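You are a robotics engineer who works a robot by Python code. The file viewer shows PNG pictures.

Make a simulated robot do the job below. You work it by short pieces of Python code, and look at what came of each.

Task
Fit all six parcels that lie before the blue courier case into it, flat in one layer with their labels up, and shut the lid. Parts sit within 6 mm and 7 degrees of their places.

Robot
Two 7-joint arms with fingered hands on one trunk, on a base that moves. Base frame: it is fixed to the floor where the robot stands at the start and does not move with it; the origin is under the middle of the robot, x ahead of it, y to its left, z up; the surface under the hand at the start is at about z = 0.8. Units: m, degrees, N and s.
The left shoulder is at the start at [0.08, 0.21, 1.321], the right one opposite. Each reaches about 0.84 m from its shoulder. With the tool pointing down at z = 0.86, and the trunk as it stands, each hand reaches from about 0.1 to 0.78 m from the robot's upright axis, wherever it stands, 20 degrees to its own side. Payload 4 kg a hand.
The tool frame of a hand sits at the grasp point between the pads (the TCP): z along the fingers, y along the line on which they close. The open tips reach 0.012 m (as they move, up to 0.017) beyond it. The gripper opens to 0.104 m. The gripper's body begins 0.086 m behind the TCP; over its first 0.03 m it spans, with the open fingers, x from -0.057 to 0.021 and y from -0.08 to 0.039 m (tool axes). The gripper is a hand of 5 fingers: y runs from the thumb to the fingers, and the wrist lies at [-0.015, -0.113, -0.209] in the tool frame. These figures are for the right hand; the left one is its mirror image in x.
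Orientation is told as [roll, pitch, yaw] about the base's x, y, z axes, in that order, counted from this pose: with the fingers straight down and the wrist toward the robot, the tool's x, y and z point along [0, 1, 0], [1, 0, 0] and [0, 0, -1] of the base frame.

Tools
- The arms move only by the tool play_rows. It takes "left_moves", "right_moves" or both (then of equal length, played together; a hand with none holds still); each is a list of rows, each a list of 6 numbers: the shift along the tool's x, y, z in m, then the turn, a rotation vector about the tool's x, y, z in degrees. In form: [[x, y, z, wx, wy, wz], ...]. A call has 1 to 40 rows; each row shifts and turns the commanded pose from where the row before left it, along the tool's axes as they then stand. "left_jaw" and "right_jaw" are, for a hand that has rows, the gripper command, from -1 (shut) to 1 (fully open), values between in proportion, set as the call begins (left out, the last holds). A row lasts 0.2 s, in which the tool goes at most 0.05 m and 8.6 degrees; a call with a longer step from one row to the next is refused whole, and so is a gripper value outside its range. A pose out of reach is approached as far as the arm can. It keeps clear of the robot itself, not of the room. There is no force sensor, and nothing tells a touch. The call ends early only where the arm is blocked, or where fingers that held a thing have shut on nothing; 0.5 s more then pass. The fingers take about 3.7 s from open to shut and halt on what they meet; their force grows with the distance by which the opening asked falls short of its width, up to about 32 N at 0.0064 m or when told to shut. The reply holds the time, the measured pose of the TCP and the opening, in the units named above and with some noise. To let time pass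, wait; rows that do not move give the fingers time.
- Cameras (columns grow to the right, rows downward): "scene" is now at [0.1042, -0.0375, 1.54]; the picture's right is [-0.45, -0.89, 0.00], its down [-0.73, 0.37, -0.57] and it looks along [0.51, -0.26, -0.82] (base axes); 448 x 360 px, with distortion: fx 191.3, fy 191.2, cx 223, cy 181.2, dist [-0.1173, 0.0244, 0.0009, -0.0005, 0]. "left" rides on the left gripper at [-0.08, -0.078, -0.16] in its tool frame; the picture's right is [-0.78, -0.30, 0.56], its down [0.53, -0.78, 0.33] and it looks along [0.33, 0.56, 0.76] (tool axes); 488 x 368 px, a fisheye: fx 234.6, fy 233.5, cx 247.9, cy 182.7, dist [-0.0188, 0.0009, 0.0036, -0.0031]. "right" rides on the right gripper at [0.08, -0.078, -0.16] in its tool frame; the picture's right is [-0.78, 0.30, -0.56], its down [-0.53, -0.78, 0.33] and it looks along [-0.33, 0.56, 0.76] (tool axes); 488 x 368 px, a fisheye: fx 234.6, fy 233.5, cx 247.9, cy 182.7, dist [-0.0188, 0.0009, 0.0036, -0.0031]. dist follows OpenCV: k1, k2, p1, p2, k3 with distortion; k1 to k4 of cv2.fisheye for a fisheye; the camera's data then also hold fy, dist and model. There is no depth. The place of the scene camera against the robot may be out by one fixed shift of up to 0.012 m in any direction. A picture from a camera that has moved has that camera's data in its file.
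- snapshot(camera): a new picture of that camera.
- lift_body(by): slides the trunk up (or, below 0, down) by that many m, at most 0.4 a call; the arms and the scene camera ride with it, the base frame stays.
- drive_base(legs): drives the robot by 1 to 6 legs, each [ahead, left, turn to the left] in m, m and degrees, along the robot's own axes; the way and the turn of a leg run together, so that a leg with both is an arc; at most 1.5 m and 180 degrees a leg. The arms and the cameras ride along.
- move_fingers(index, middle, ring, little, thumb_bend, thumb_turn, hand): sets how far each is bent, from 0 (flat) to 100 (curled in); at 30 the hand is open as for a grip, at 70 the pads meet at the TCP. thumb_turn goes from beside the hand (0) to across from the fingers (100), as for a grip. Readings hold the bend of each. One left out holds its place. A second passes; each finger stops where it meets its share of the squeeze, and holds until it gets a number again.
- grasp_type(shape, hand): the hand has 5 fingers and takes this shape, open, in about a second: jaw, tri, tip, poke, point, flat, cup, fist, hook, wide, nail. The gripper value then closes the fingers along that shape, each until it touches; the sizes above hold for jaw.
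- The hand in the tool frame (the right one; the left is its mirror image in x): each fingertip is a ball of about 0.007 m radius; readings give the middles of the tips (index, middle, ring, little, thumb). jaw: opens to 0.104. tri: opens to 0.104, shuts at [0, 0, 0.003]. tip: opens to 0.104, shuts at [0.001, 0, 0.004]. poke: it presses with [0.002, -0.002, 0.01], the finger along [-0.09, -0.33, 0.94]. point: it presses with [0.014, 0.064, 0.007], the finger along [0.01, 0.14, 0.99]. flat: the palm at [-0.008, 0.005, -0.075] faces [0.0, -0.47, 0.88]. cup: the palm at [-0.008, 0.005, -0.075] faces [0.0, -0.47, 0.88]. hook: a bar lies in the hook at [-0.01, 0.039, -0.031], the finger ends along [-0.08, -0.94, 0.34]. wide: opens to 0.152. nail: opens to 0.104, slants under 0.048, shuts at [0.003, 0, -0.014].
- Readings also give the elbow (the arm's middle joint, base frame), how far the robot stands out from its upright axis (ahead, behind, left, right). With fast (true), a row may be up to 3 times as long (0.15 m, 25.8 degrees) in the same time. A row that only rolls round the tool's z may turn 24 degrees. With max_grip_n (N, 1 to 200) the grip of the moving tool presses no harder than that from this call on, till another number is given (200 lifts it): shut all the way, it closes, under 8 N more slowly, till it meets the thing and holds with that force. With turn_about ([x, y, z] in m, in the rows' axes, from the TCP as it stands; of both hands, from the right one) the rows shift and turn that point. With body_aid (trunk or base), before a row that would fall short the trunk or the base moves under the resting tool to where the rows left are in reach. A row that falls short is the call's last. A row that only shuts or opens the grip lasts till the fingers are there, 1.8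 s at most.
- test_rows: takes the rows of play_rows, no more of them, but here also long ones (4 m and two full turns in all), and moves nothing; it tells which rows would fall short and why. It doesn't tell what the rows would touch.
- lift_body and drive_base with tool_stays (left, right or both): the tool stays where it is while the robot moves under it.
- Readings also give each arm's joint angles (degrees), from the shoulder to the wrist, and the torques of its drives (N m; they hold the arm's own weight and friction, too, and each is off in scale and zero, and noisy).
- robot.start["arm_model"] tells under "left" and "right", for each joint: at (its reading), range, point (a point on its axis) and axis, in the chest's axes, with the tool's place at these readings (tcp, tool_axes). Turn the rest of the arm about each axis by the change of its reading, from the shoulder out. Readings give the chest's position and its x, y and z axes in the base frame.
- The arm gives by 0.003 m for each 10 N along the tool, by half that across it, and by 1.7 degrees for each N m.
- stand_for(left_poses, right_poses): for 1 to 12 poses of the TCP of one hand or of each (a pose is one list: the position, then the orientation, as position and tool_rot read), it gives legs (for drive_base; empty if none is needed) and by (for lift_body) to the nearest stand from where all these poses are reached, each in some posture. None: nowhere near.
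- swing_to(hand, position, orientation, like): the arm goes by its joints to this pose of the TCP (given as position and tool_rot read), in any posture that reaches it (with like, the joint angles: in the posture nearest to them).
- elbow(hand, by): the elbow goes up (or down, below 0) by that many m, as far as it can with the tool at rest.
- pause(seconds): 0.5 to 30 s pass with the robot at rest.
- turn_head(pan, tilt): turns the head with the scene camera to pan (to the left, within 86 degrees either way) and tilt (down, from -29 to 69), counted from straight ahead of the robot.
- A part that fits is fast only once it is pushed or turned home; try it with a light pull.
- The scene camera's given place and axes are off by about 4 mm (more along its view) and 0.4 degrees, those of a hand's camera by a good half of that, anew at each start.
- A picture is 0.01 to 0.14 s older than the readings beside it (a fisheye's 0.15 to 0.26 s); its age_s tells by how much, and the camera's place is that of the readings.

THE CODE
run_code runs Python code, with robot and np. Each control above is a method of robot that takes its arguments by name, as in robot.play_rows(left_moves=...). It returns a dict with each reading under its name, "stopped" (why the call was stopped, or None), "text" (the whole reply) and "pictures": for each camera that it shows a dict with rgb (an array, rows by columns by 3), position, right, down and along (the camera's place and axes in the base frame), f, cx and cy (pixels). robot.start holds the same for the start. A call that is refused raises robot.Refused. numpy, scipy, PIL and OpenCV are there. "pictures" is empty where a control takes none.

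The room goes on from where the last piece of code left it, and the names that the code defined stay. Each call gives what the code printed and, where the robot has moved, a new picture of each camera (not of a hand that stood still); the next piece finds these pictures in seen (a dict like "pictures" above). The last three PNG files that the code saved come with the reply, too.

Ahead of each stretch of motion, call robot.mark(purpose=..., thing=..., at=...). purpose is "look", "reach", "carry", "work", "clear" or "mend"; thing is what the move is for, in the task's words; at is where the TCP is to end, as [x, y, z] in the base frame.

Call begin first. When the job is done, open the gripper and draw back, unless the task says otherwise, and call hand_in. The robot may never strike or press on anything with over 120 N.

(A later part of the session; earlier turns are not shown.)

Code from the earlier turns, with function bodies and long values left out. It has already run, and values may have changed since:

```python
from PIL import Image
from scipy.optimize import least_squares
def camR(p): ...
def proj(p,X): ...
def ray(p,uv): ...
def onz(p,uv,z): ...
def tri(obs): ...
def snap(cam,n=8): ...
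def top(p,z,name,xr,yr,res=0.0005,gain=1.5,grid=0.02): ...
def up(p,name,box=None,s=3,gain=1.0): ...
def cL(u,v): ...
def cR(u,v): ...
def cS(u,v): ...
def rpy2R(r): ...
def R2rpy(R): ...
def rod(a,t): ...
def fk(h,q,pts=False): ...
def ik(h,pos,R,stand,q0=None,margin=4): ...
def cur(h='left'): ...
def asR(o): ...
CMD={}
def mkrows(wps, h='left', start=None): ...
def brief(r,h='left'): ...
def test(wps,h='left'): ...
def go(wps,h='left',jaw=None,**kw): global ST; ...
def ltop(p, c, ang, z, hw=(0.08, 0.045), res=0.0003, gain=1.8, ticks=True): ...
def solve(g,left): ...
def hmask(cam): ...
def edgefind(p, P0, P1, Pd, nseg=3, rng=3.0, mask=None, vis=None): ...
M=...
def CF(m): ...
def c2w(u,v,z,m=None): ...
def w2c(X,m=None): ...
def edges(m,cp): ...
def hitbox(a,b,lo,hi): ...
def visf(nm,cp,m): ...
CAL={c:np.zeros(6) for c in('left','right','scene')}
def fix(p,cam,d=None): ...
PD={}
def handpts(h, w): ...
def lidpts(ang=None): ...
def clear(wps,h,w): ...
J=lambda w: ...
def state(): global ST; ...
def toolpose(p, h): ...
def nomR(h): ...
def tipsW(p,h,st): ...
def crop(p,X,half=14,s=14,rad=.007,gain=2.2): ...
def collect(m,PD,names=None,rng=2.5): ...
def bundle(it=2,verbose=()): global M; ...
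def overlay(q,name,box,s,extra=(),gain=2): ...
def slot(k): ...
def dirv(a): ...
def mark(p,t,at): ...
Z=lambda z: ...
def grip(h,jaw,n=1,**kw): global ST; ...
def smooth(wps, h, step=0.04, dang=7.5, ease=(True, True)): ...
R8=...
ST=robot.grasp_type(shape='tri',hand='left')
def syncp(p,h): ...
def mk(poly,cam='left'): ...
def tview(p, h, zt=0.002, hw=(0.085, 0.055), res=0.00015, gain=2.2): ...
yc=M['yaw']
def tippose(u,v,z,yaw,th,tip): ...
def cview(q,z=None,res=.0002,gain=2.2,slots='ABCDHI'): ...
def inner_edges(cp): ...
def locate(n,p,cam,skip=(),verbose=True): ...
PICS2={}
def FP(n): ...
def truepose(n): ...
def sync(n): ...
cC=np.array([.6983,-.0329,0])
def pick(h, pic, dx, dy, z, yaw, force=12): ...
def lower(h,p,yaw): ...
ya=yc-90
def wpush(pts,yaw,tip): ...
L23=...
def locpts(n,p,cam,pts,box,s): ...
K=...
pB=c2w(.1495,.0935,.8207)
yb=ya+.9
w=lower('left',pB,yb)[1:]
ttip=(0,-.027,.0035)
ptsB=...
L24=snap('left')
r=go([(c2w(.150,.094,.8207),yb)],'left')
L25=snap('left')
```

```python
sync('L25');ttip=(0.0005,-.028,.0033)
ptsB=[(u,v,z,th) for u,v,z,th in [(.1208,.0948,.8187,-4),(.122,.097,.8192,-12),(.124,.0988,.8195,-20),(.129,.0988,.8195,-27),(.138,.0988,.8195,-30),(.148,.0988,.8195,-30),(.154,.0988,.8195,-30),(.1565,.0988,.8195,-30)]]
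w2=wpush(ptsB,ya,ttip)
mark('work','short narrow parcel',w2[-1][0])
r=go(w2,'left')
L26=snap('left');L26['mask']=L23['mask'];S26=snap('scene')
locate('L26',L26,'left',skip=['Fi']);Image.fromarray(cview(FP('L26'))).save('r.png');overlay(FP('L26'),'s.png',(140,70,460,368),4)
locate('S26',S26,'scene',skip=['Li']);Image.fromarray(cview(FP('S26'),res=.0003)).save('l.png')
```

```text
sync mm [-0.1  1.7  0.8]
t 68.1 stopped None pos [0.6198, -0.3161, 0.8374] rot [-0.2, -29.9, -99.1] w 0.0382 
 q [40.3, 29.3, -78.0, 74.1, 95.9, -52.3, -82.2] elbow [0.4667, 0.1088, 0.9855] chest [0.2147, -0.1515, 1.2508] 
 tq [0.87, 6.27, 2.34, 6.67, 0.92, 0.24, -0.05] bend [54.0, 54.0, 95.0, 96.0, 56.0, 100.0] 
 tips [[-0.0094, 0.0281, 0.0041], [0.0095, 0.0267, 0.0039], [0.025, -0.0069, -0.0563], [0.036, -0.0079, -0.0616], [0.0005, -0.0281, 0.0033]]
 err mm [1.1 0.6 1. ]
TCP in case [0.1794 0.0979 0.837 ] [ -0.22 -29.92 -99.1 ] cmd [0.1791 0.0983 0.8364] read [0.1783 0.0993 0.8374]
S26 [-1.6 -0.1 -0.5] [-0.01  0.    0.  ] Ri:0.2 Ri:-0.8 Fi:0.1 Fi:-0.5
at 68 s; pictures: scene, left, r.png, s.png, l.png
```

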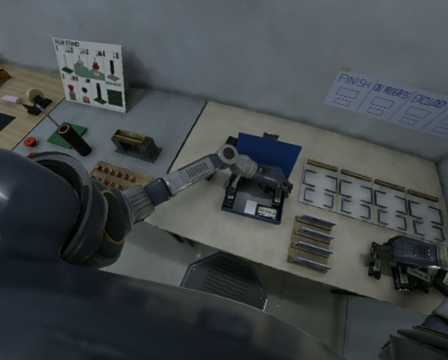

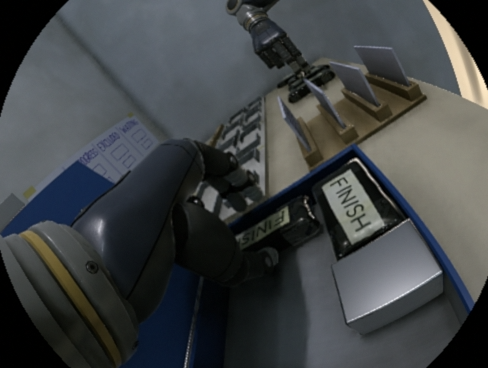

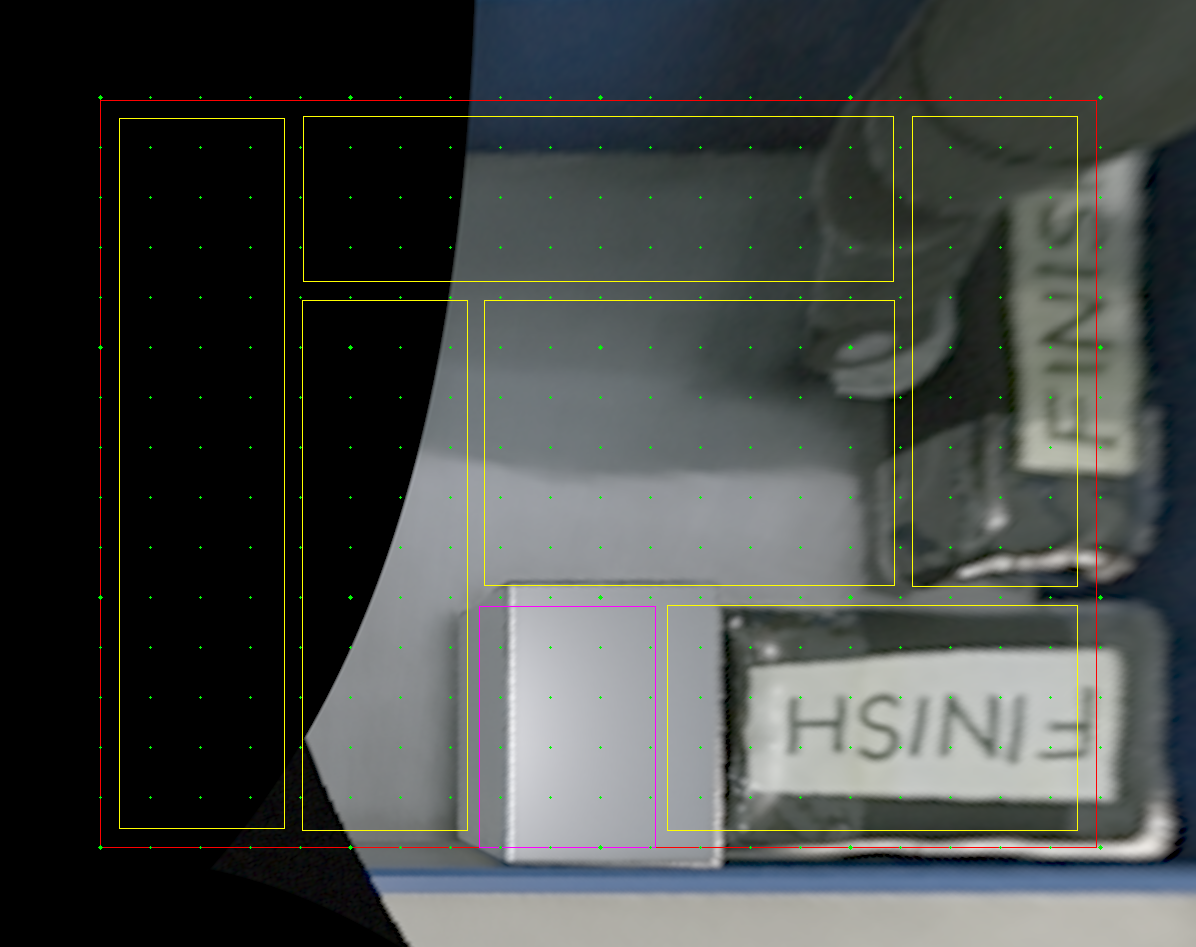

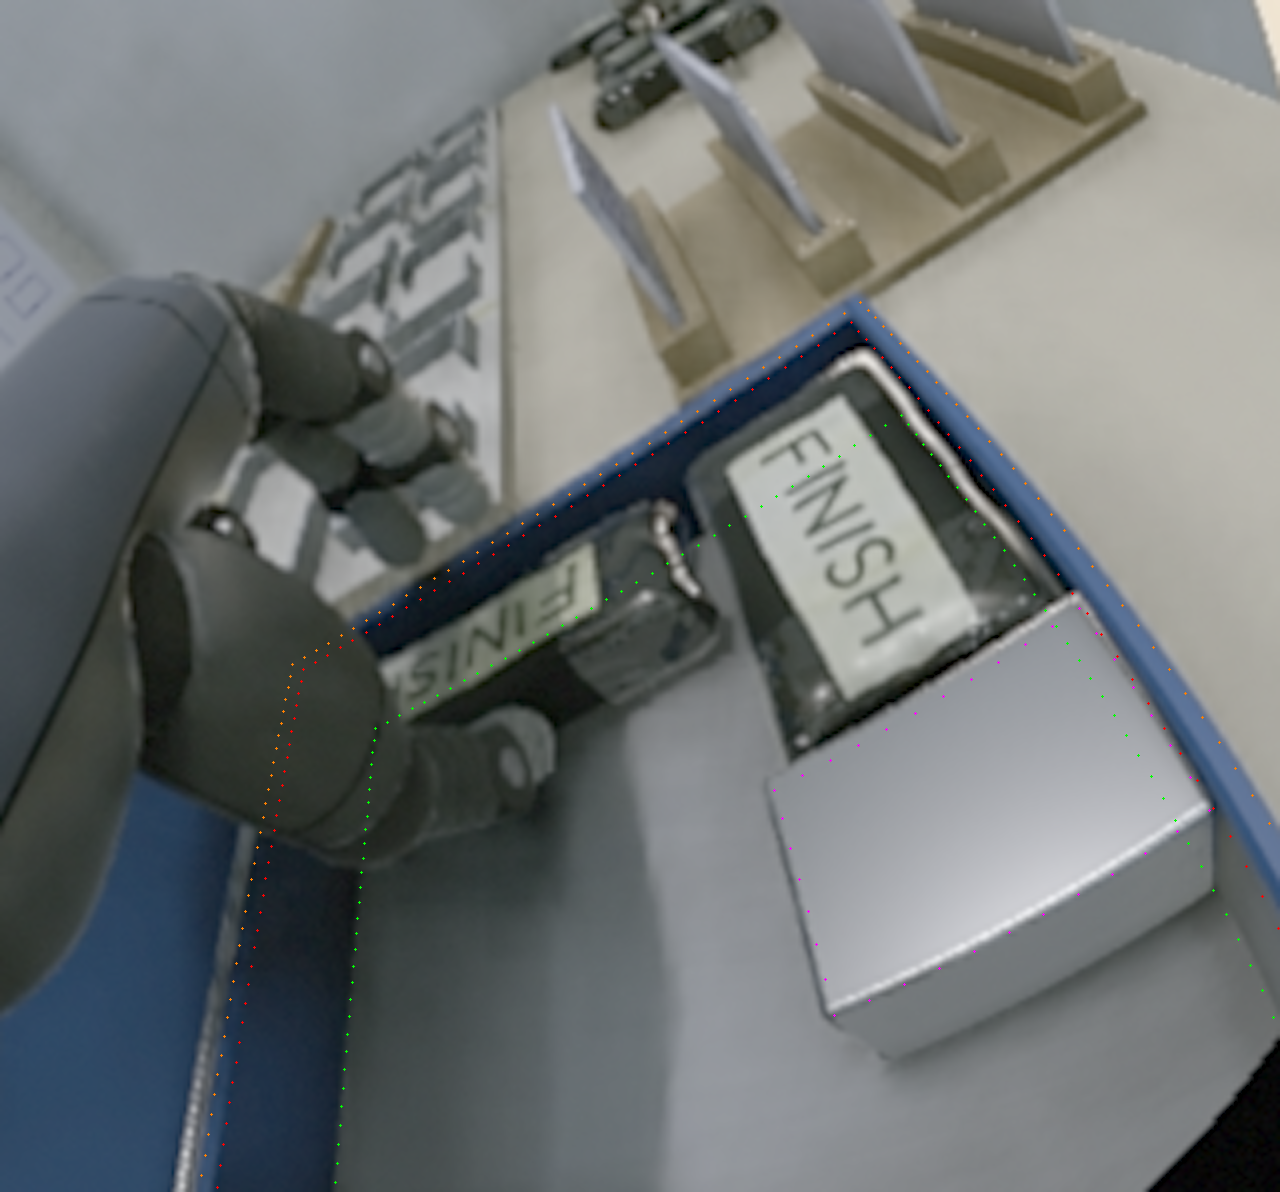

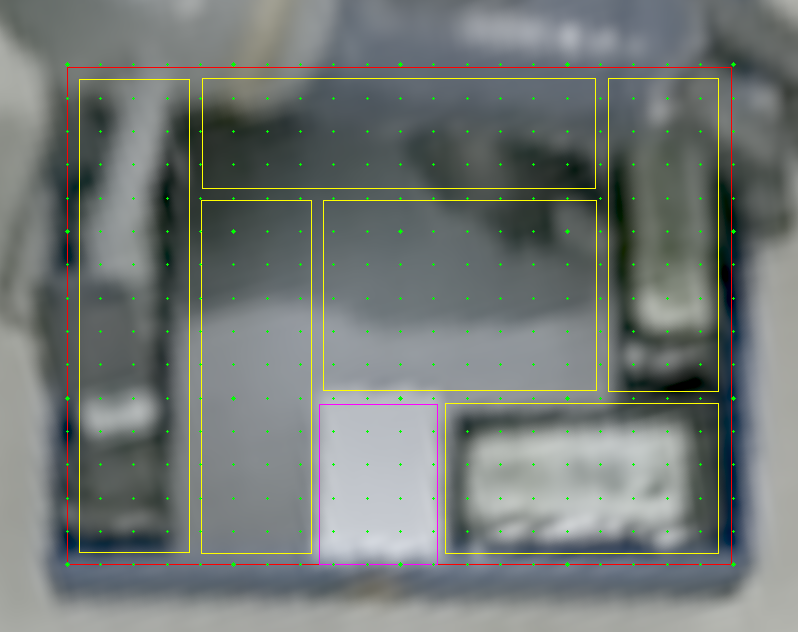

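```python
sync('L26');p0=CMD['left'][0]
w=smooth([(p0+Z(.032)-.004*dirv(ya),[0,-26,ya]),(c2w(.0,.092,.875),[0,-8,-107]),(cC+Z(.85),[0,0,-116.3])],'left')
t=test(w+[(cC+Z(.8148),-116.3)],'left');clear(w,'left',.098)
if 'every row' in t:
    mark('reach','wide parcel',cC+Z(.8155))
    r=go(w,'left',jaw=J(.098))
    L27=snap('left');S27=snap('scene');R27=snap('right')
    a,b=toolpose(R27,'right');print(a,R2rpy(b),ST['right_position'],toolpose(R8,'right')[0])
    Image.fromarray(tview(R27,'right',a[2]-.8115,hw=(.085,.07))).save('r.png')
    locate('S27',S27,'scene',skip=['Li','Ri']);Image.fromarray(cview(FP('S27'),res=.0003)).save('s.png');up(L27,'l.png',None,2.5,1.8)
```

```text
sync mm [-0.4 -0.2  0.6]
13 rows: every row is in reach
left fingertips at the last pose, as now bent (base frame): [[0.679, -0.053, 0.81], [0.695, -0.061, 0.811], [0.725, -0.037, 0.871], [0.735, -0.041, 0.877], [0.712, -0.007, 0.812]]
lid clearance mm [(14, 21), (20, 21), (23, 21), (26, 21), (28, 21), (30, 21), (30, 21), (27, 21), (28, 20), (37, 20), (47, 7), (50, 7)]
t 71.6 stopped None pos [0.7006, -0.0343, 0.8487] rot [-0.2, -0.1, -116.0] w 0.0942 
 q [60.4, 55.7, -85.7, 72.9, 93.1, -83.8, -91.8] elbow [0.5059, 0.2178, 1.0813] chest [0.2153, -0.1522, 1.2501] 
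 tq [0.25, 10.18, 3.7, 3.76, 0.8, 0.03, -0.07] bend [33.0, 32.0, 95.0, 96.0, 34.0, 98.0] 
 tips [[-0.0086, 0.0549, 0.004], [0.0094, 0.0565, 0.0035], [0.025, -0.0069, -0.0563], [0.036, -0.0079, -0.0616], [-0.0005, -0.0567, 0.0027]]
 err mm [ 2.3 -1.4 -1.3]
[ 0.41622572 -0.65247236  0.85640005] [-0.15736693 -0.4935842  72.224756  ] [0.4172, -0.6522, 0.8565] [ 0.41527993 -0.65297104  0.85624297]
S27 [-1.2  0.2 -0.1] [-0. -0. -0.] Fi:-0.0 Fi:-0.6 Bi:1.1 Bi:-0.1 Bi:-0.1 Bi:0.0 Bi:-0.1 Bi:-0.2
at 72 s; pictures: scene, left, r.png, s.png, l.png
```

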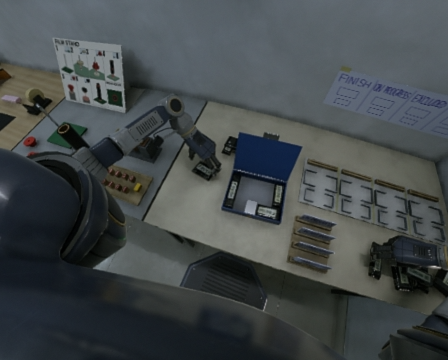

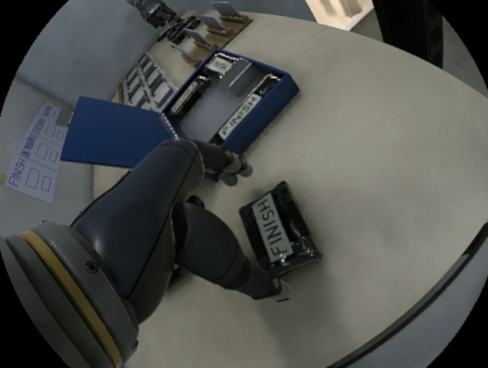

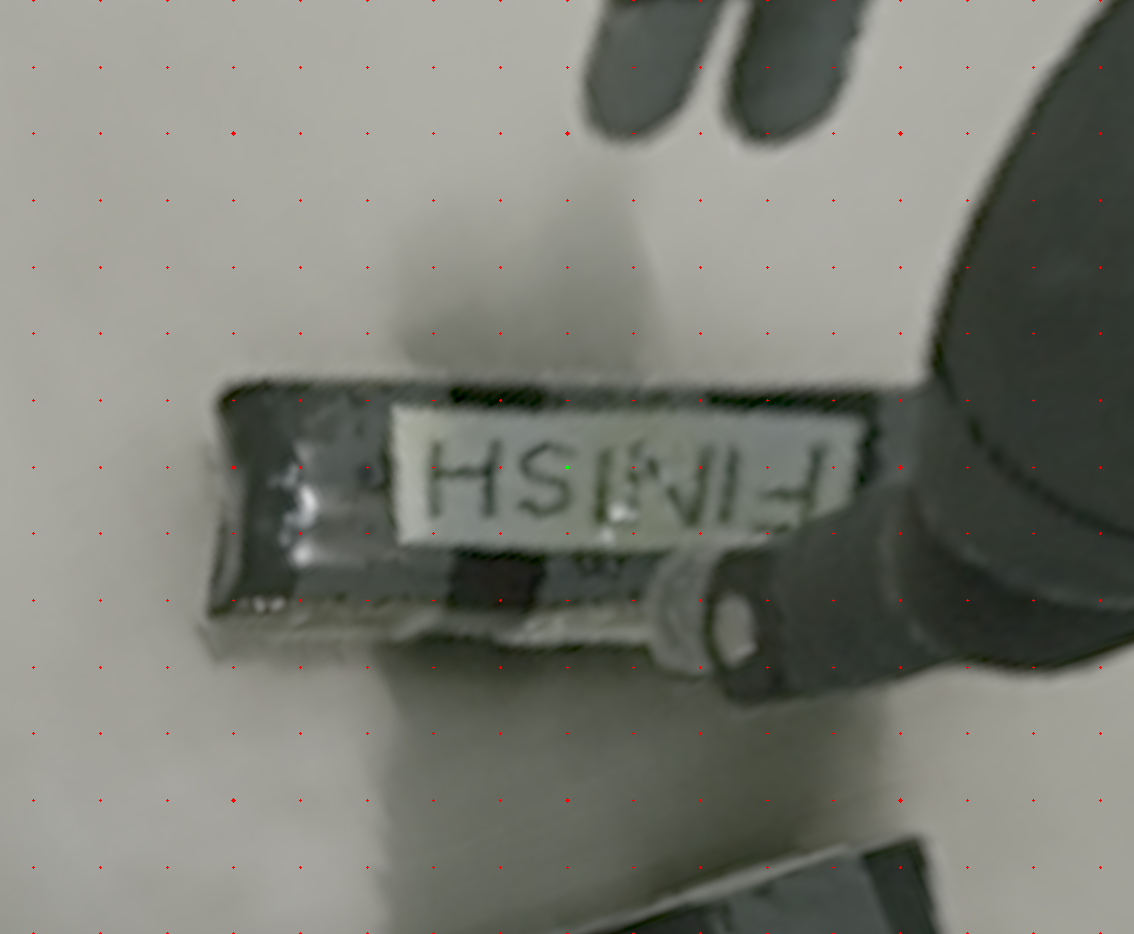

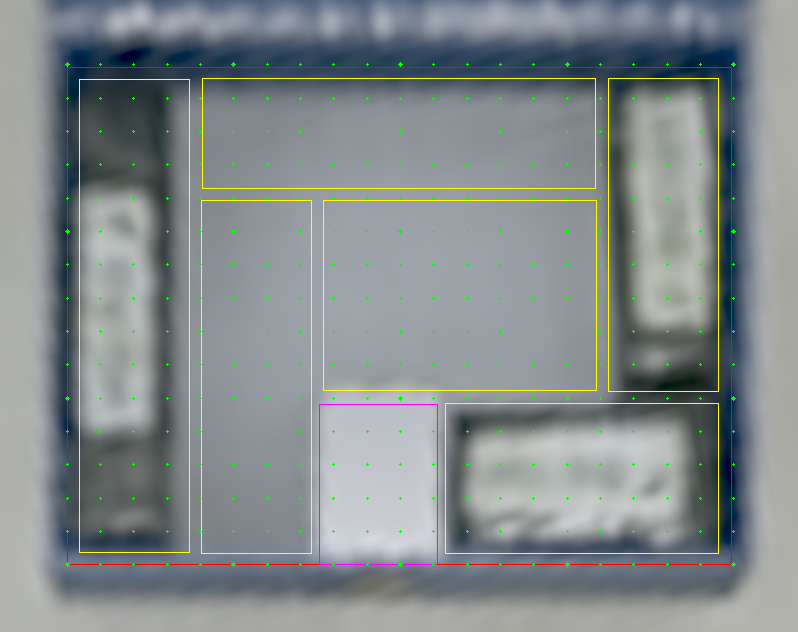

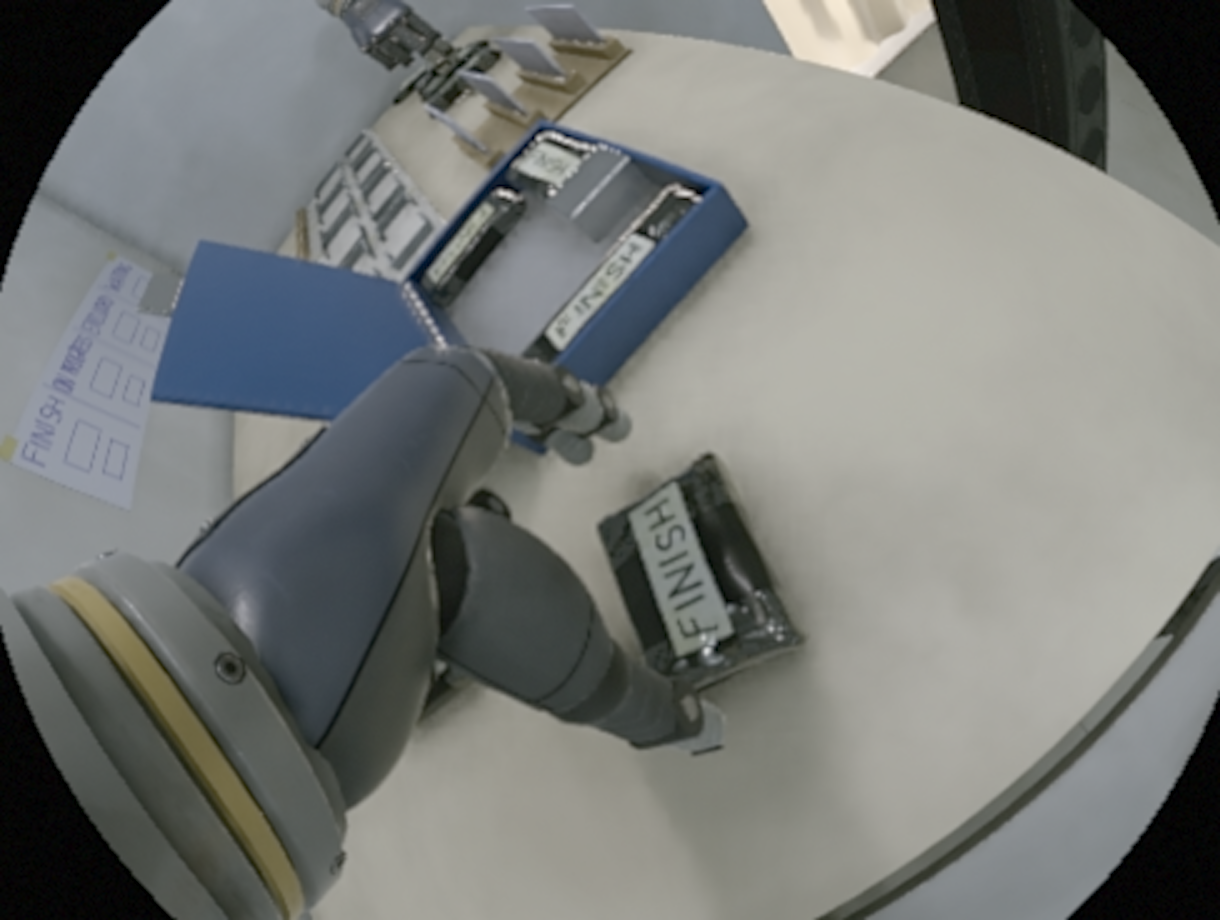

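```python
gI=pick('right',R27,.0058,-.005,.8145,71.5)
R28=snap('right');print(toolpose(R28,'right')[0])
w=smooth([(gI+Z(.035),70),([.47,-.60,.90],52),([.575,-.42,.905],16),(c2w(.125,.09,.875),-5),(c2w(.0985,.097,.853),yc)],'right',step=.036)
t=test(w,'right');clear(w,'right',.03)
if .024<ST['right_grip_width']<.033 and 'every row' in t and ST['right_position'][2]<.8168:
    mark('carry','parcel from the right',c2w(.0985,.097,.82))
    r=go(w,'right')
    R29=snap('right');L29=snap('left')
    Image.fromarray(np.vstack([tview(p,'right',.003,hw=(.085,.04)) for p in (R28,R29)])).save('l.png')
    R29['mask']=mk([(488,368),(488,215),(420,215),(330,135),(280,145),(245,185),(175,170),(150,215),(225,255),(228,275),(265,292),(330,275),(350,368)])
    locate('R29',R29,'right',skip=['Ri']);overlay(FP('R29'),'s.png',(60,80,360,368),4);up(L29,'r.png',(100,0,360,200),5,2)
```

```text
sync mm [-0.8  4.5 -1.5]
t 72.7 stopped None pos [0.4208, -0.6617, 0.8137] rot [0.0, -0.4, 71.7] w 0.0459 
 q [81.8, 39.3, -55.0, 63.8, 64.1, -107.6, -116.6] elbow [0.1971, -0.5537, 1.011] chest [0.2154, -0.1523, 1.2506] 
 tq [-0.27, 12.61, 3.3, 6.03, 0.52, -0.28, -0.01] bend [51.0, 52.0, 95.0, 96.0, 53.0, 100.0] 
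 tips [[0.0086, 0.031, 0.004], [-0.0091, 0.0317, 0.0045], [-0.0248, -0.0076, -0.0563], [-0.0352, -0.0084, -0.0616], [0.0001, -0.0322, 0.0032]]
 err mm [ 0.6 -2.7 -0.8]
t 74.2 stopped None pos [0.4207, -0.6618, 0.8141] rot [-0.1, -0.3, 71.7] w 0.0282 
 q [81.8, 39.3, -54.9, 63.9, 64.1, -107.6, -116.6] elbow [0.1971, -0.5537, 1.011] chest [0.2154, -0.1523, 1.2506] 
 tq [0.0, 11.95, 3.33, 6.01, 0.58, -0.32, 0.02] bend [59.0, 59.0, 98.0, 99.0, 59.0, 100.0] 
 tips [[0.0101, 0.0196, 0.004], [-0.0091, 0.0226, 0.0042], [-0.0245, -0.0063, -0.0599], [-0.0363, -0.0082, -0.0661], [0.0007, -0.0223, 0.0028]]
[ 0.41901988 -0.66263198  0.8153052 ]
18 rows: every row is in reach
right fingertips at the last pose, as now bent (base frame): [[0.652, -0.233, 0.851], [0.651, -0.252, 0.851], [0.62, -0.263, 0.914], [0.617, -0.274, 0.92], [0.608, -0.236, 0.852]]
lid clearance mm [(340, 9), (342, 9), (335, 9), (310, 9), (279, 9), (245, 3), (210, 3), (176, 3), (143, 3), (112, 2), (84, 2), (62, 2), (47, 8), (42, 8), (36, 8), (29, 8), (21, 8), (17, 8)]
t 78.5 stopped None pos [0.6301, -0.2394, 0.8557] rot [0.0, -0.1, -9.2] w 0.0283 
 q [14.2, 21.1, -69.4, 98.7, -8.8, -82.0, 51.4] elbow [0.3137, -0.4412, 0.9657] chest [0.2159, -0.1505, 1.2505] 
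 tq [0.54, 6.85, 2.06, 7.62, -0.49, 0.56, -0.05] bend [59.0, 59.0, 100.0, 100.0, 59.0, 100.0] 
 tips [[0.0087, 0.0215, 0.0036], [-0.0094, 0.0214, 0.0043], [-0.0252, -0.0039, -0.0662], [-0.0374, -0.0052, -0.0715], [0.0007, -0.0223, 0.0028]]
 err mm [-0.2 -2.5  2.7]
R29 [ 3.7 -2.4 -0.3] [0.01 0.02 0.01] Li:-0.1 Li:-0.2 Li:-0.2 Li:-0.1 Li:-0.1 Li:-0.1 Li:0.2 Li:0.3 Li:0.2 Li:0.3 Li:0.5 Fi:0.1 Fi:-0.1 Fi:-0.1 Fi:0.1 Fi:0.2 Fi:0.4 Fi:0.1 Fi:0.2 Fi:-0.1 Fi:-0.2
TCP in case [0.103  0.1011 0.8551] [ 0.14 -0.14 -9.11] cmd [0.0985 0.097  0.853 ] read [0.101  0.0972 0.8557]
at 78 s; pictures: scene, right, l.png, s.png, r.png
```

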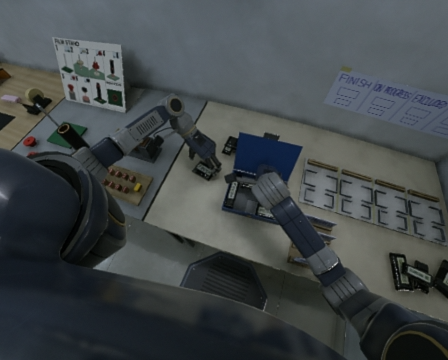

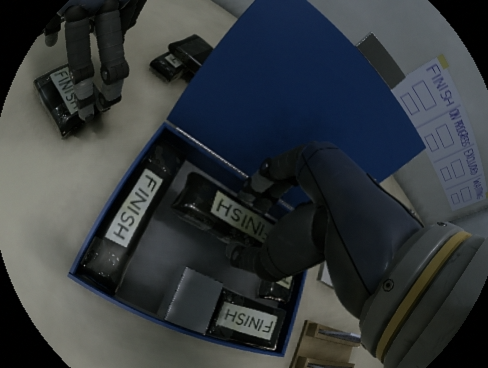

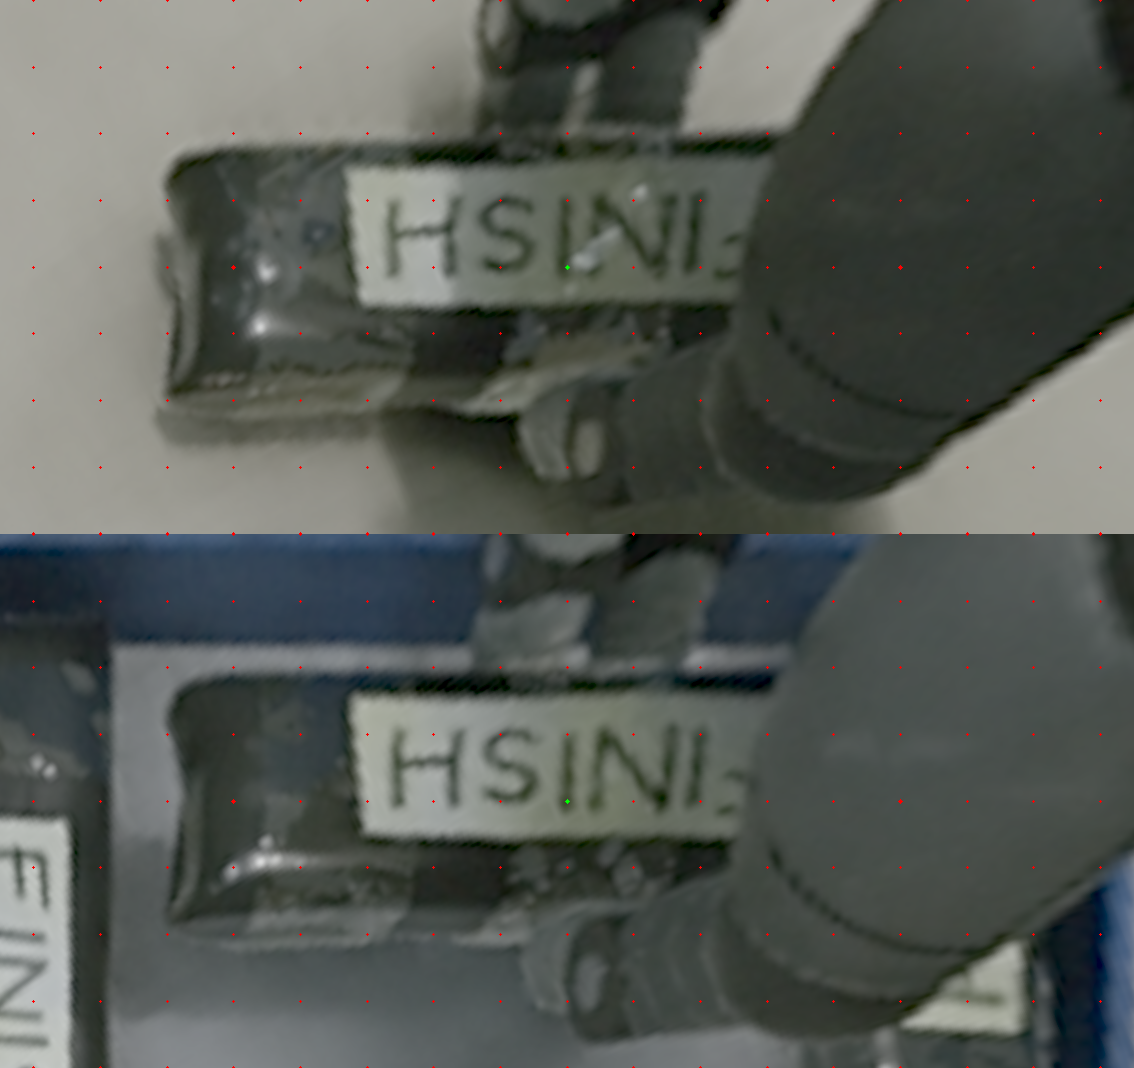

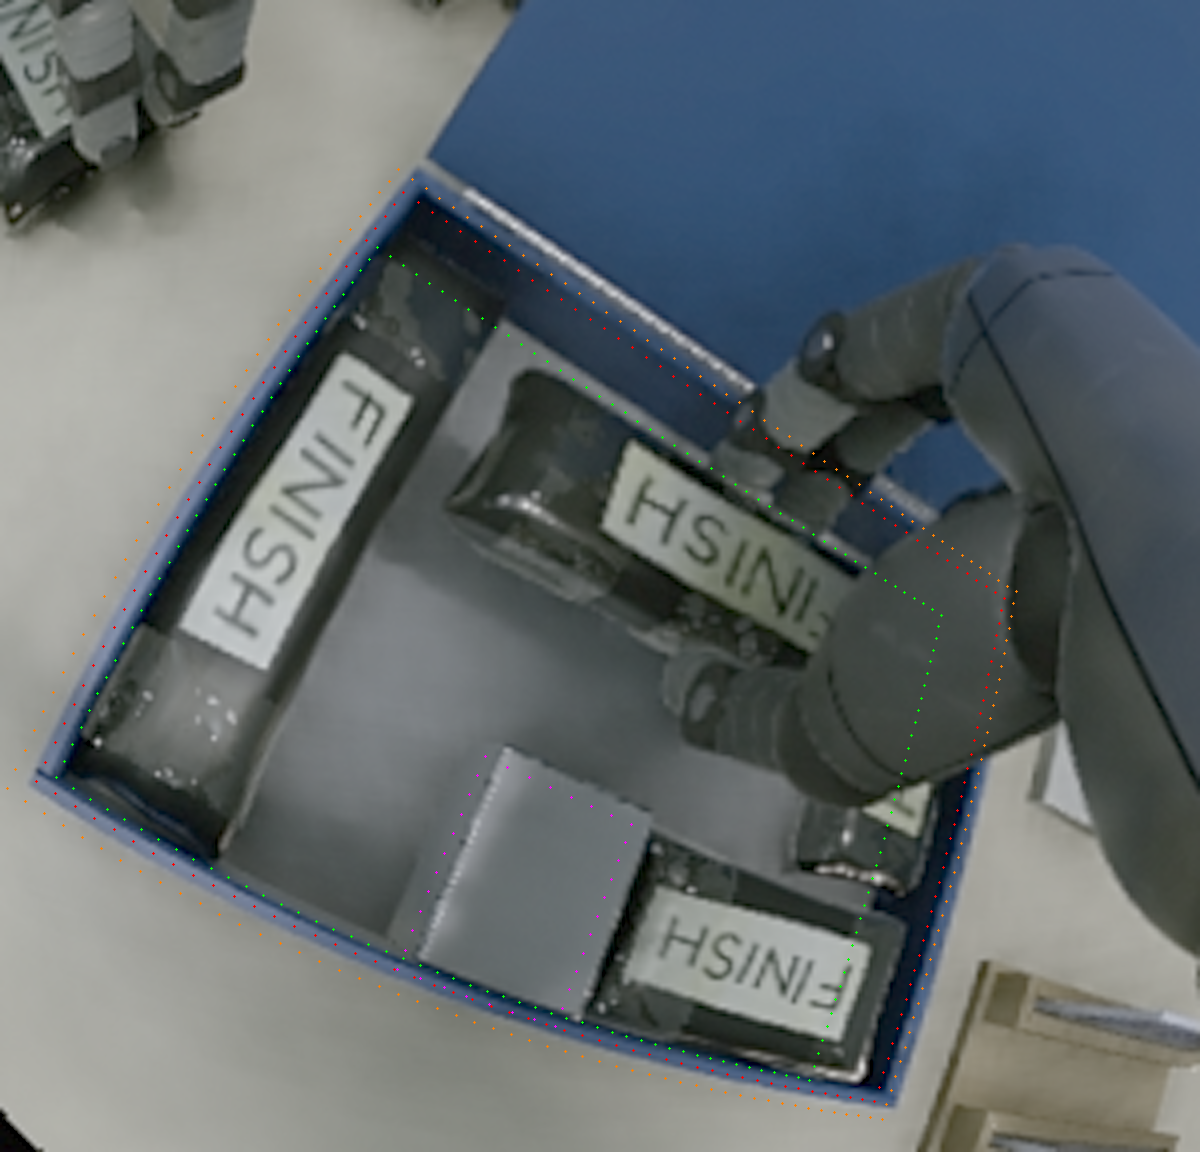

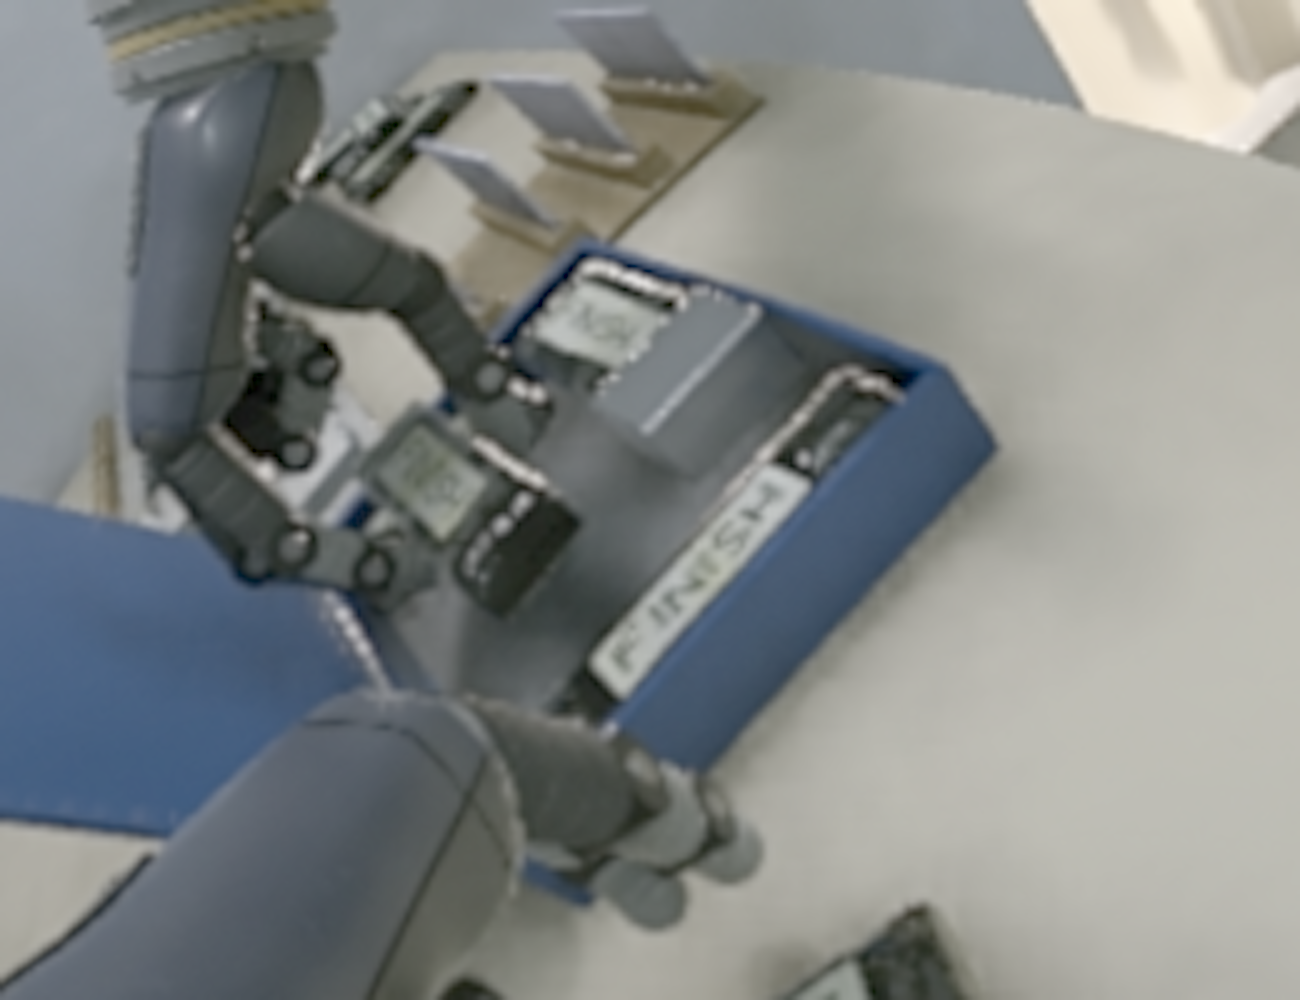

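```python
locpts('R29',R29,'right',[(K['11'],(652,814)),(K['01'],(505,746)),(K['00'],(418,958)),(K['10'],(580,1018)),(K['FRo'],(892,1108)),(K['FLo'],(28,781)),(K['BLi'],(425,190))],(60,80),4)
Image.fromarray(cview(FP('R29'))).save('r.png')
locpts('L29',L29,'left',[(K['01'],(643,434)),(K['00'],(759,305)),(K['FRo'],(585,240)),(K['FLo'],(944,362)),((-.0042,-.0042,.802),(1000,447))],(100,0),5)
a,b=truepose('R29');q=FP('L29')
for nm,uv,x in [('PIP',(293,546),.018),('DIP',(375,568),.016),('PIPmid',(258,562),0.0),('tIP',(490,376),.008),('tMCP',(425,285),.0)]:
    d=ray(q,(np.array(uv)+.5)/5-.5+[100,0])@b;o=(q['position']-a)@b;print(nm,(o+d*(x-o[0])/d[0]).round(4))
print('hinge',[w2c(onz(FP('R29'),(np.array((610,290))+.5)/4-.5+[60,80],z)).round(4) for z in(.834,.837,.84)],[w2c(onz(q,(np.array((355,640))+.5)/5-.5+[100,0],z)).round(4) for z in(.834,.837,.84)])
```

```text
[-0.4  0.1  0.4  0.3  0.2  0.4 -1.2 -0.5  0.8 -0.3  0.6 -0.1 -0.5 -0.3] TCP in case [0.0998 0.0976 0.8546] [ 0.15 -0.12 -9.08] cmd [0.0985 0.097  0.853 ]
[ 0.4 -0.6 -0.1  1.2 -0.6 -0.1  0.1  0.2  0.2 -0.1] TCP in case [-0.1145  0.1333  0.8464] [  -0.19   -0.11 -116.11] cmd [-0.1138  0.1314  0.85  ]
PIP [ 0.018   0.0342 -0.0348]
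DIP [ 0.016   0.0272 -0.0102]
PIPmid [ 0.      0.0464 -0.0335]
tIP [ 0.008  -0.0334 -0.0175]
tMCP [ 0.     -0.0413 -0.0475]
hinge [array([0.0515, 0.1559, 0.834 ]), array([0.051 , 0.1537, 0.837 ]), array([0.0505, 0.1514, 0.84  ])] [array([0.127 , 0.1539, 0.834 ]), array([0.121 , 0.1526, 0.837 ]), array([0.1151, 0.1514, 0.84  ])]
at 78 s; pictures: r.png
```

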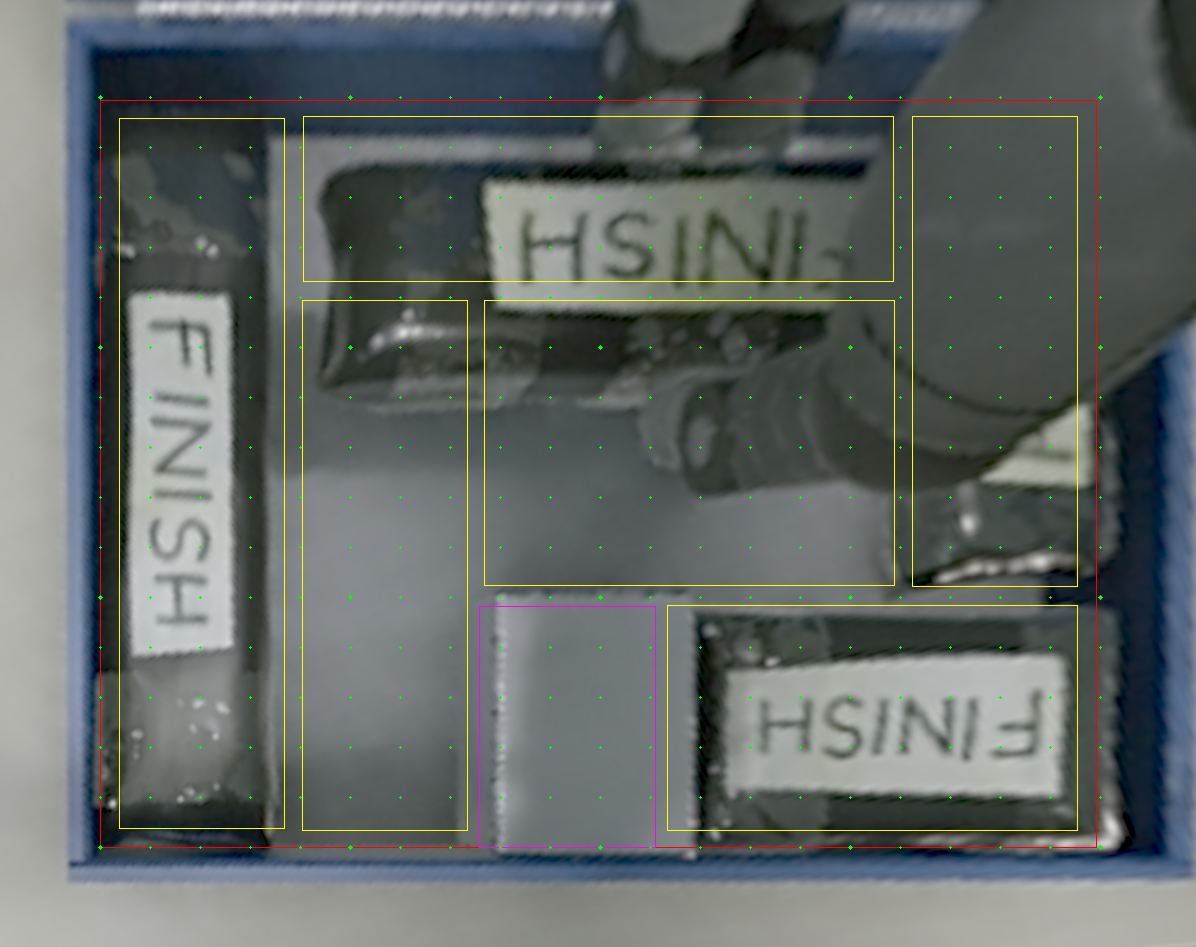

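```python
sync('R29')
pI=c2w(.0993,.097,.8200);yi=yc-.3
w=lower('right',pI,yi)
ttip=(0,-.027,.0033)
def ptsI_(u): return [(u,v,z,th) for v,z,th in [(.071,.818,-4),(.074,.8188,-12),(.078,.8192,-20),(.083,.8195,-28),(.090,.8195,-36),(.099,.8195,-42),(.1045,.8195,-43),(.107,.8195,-43)]]
t=test(w+wpush(ptsI_(.0988),yc,ttip),'right');clear(w+wpush(ptsI_(.0988),yc,ttip),'right',.038)
if 'every row' in t:
    mark('carry','parcel from the right',pI)
    r=go(w,'right')
    if not r['stopped'] and abs(r['right_position'][2]-pI[2])<.0035:
        grip('right',J(.039))
    R30=snap('right');L30=snap('left');PICS2['R30']=(R30,'right');PD['R30']=np.zeros(6);print(w2c(truepose('R30')[0]))
    overlay(FP('R30'),'s.png',(30,60,360,368),4);up(L30,'l.png',(100,0,360,200),5,2)
```

```text
sync mm [ 0.4 -1.3  1.6]
13 rows: every row is in reach
right fingertips at the last pose, as now bent (base frame): [[0.677, -0.237, 0.852], [0.674, -0.255, 0.852], [0.606, -0.26, 0.886], [0.6, -0.271, 0.889], [0.643, -0.241, 0.822]]
lid clearance mm [(14, 8), (10, 8), (7, 8), (5, 8), (4, 8), (7, 8), (13, 8), (17, 7), (18, 6), (17, 6), (13, 6), (9, 6), (6, 6)]
t 80.4 stopped None pos [0.6312, -0.2384, 0.8217] rot [0.2, -0.1, -9.6] w 0.0283 
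 q [16.1, 18.4, -71.8, 93.9, -11.6, -76.2, 53.2] elbow [0.3016, -0.4352, 0.9622] chest [0.2159, -0.1505, 1.2508] 
 tq [-0.02, 6.49, 1.99, 7.89, -0.49, 0.52, -0.03] bend [59.0, 59.0, 100.0, 100.0, 59.0, 100.0] 
 tips [[0.0087, 0.0215, 0.0036], [-0.0094, 0.0214, 0.0043], [-0.0252, -0.0039, -0.0662], [-0.0374, -0.0052, -0.0715], [0.0007, -0.0223, 0.0028]]
 err mm [ 1.  -0.7  1.7]
t 81.7 stopped None pos [0.6311, -0.2381, 0.8218] rot [0.2, 0.0, -9.6] w 0.0373 
 q [16.1, 18.5, -71.8, 94.0, -11.5, -76.3, 53.3] elbow [0.3016, -0.4352, 0.9622] chest [0.2159, -0.1505, 1.2508] 
 tq [-0.13, 6.88, 2.02, 7.48, -0.49, 0.44, 0.0] bend [54.0, 55.0, 97.0, 98.0, 55.0, 100.0] 
 tips [[0.0092, 0.0273, 0.0047], [-0.0091, 0.0272, 0.0043], [-0.0244, -0.0063, -0.0575], [-0.037, -0.0081, -0.0648], [0.0008, -0.0275, 0.0033]]
[0.09969045 0.09581391 0.82121918]
at 82 s; pictures: scene, right, s.png, l.png
```

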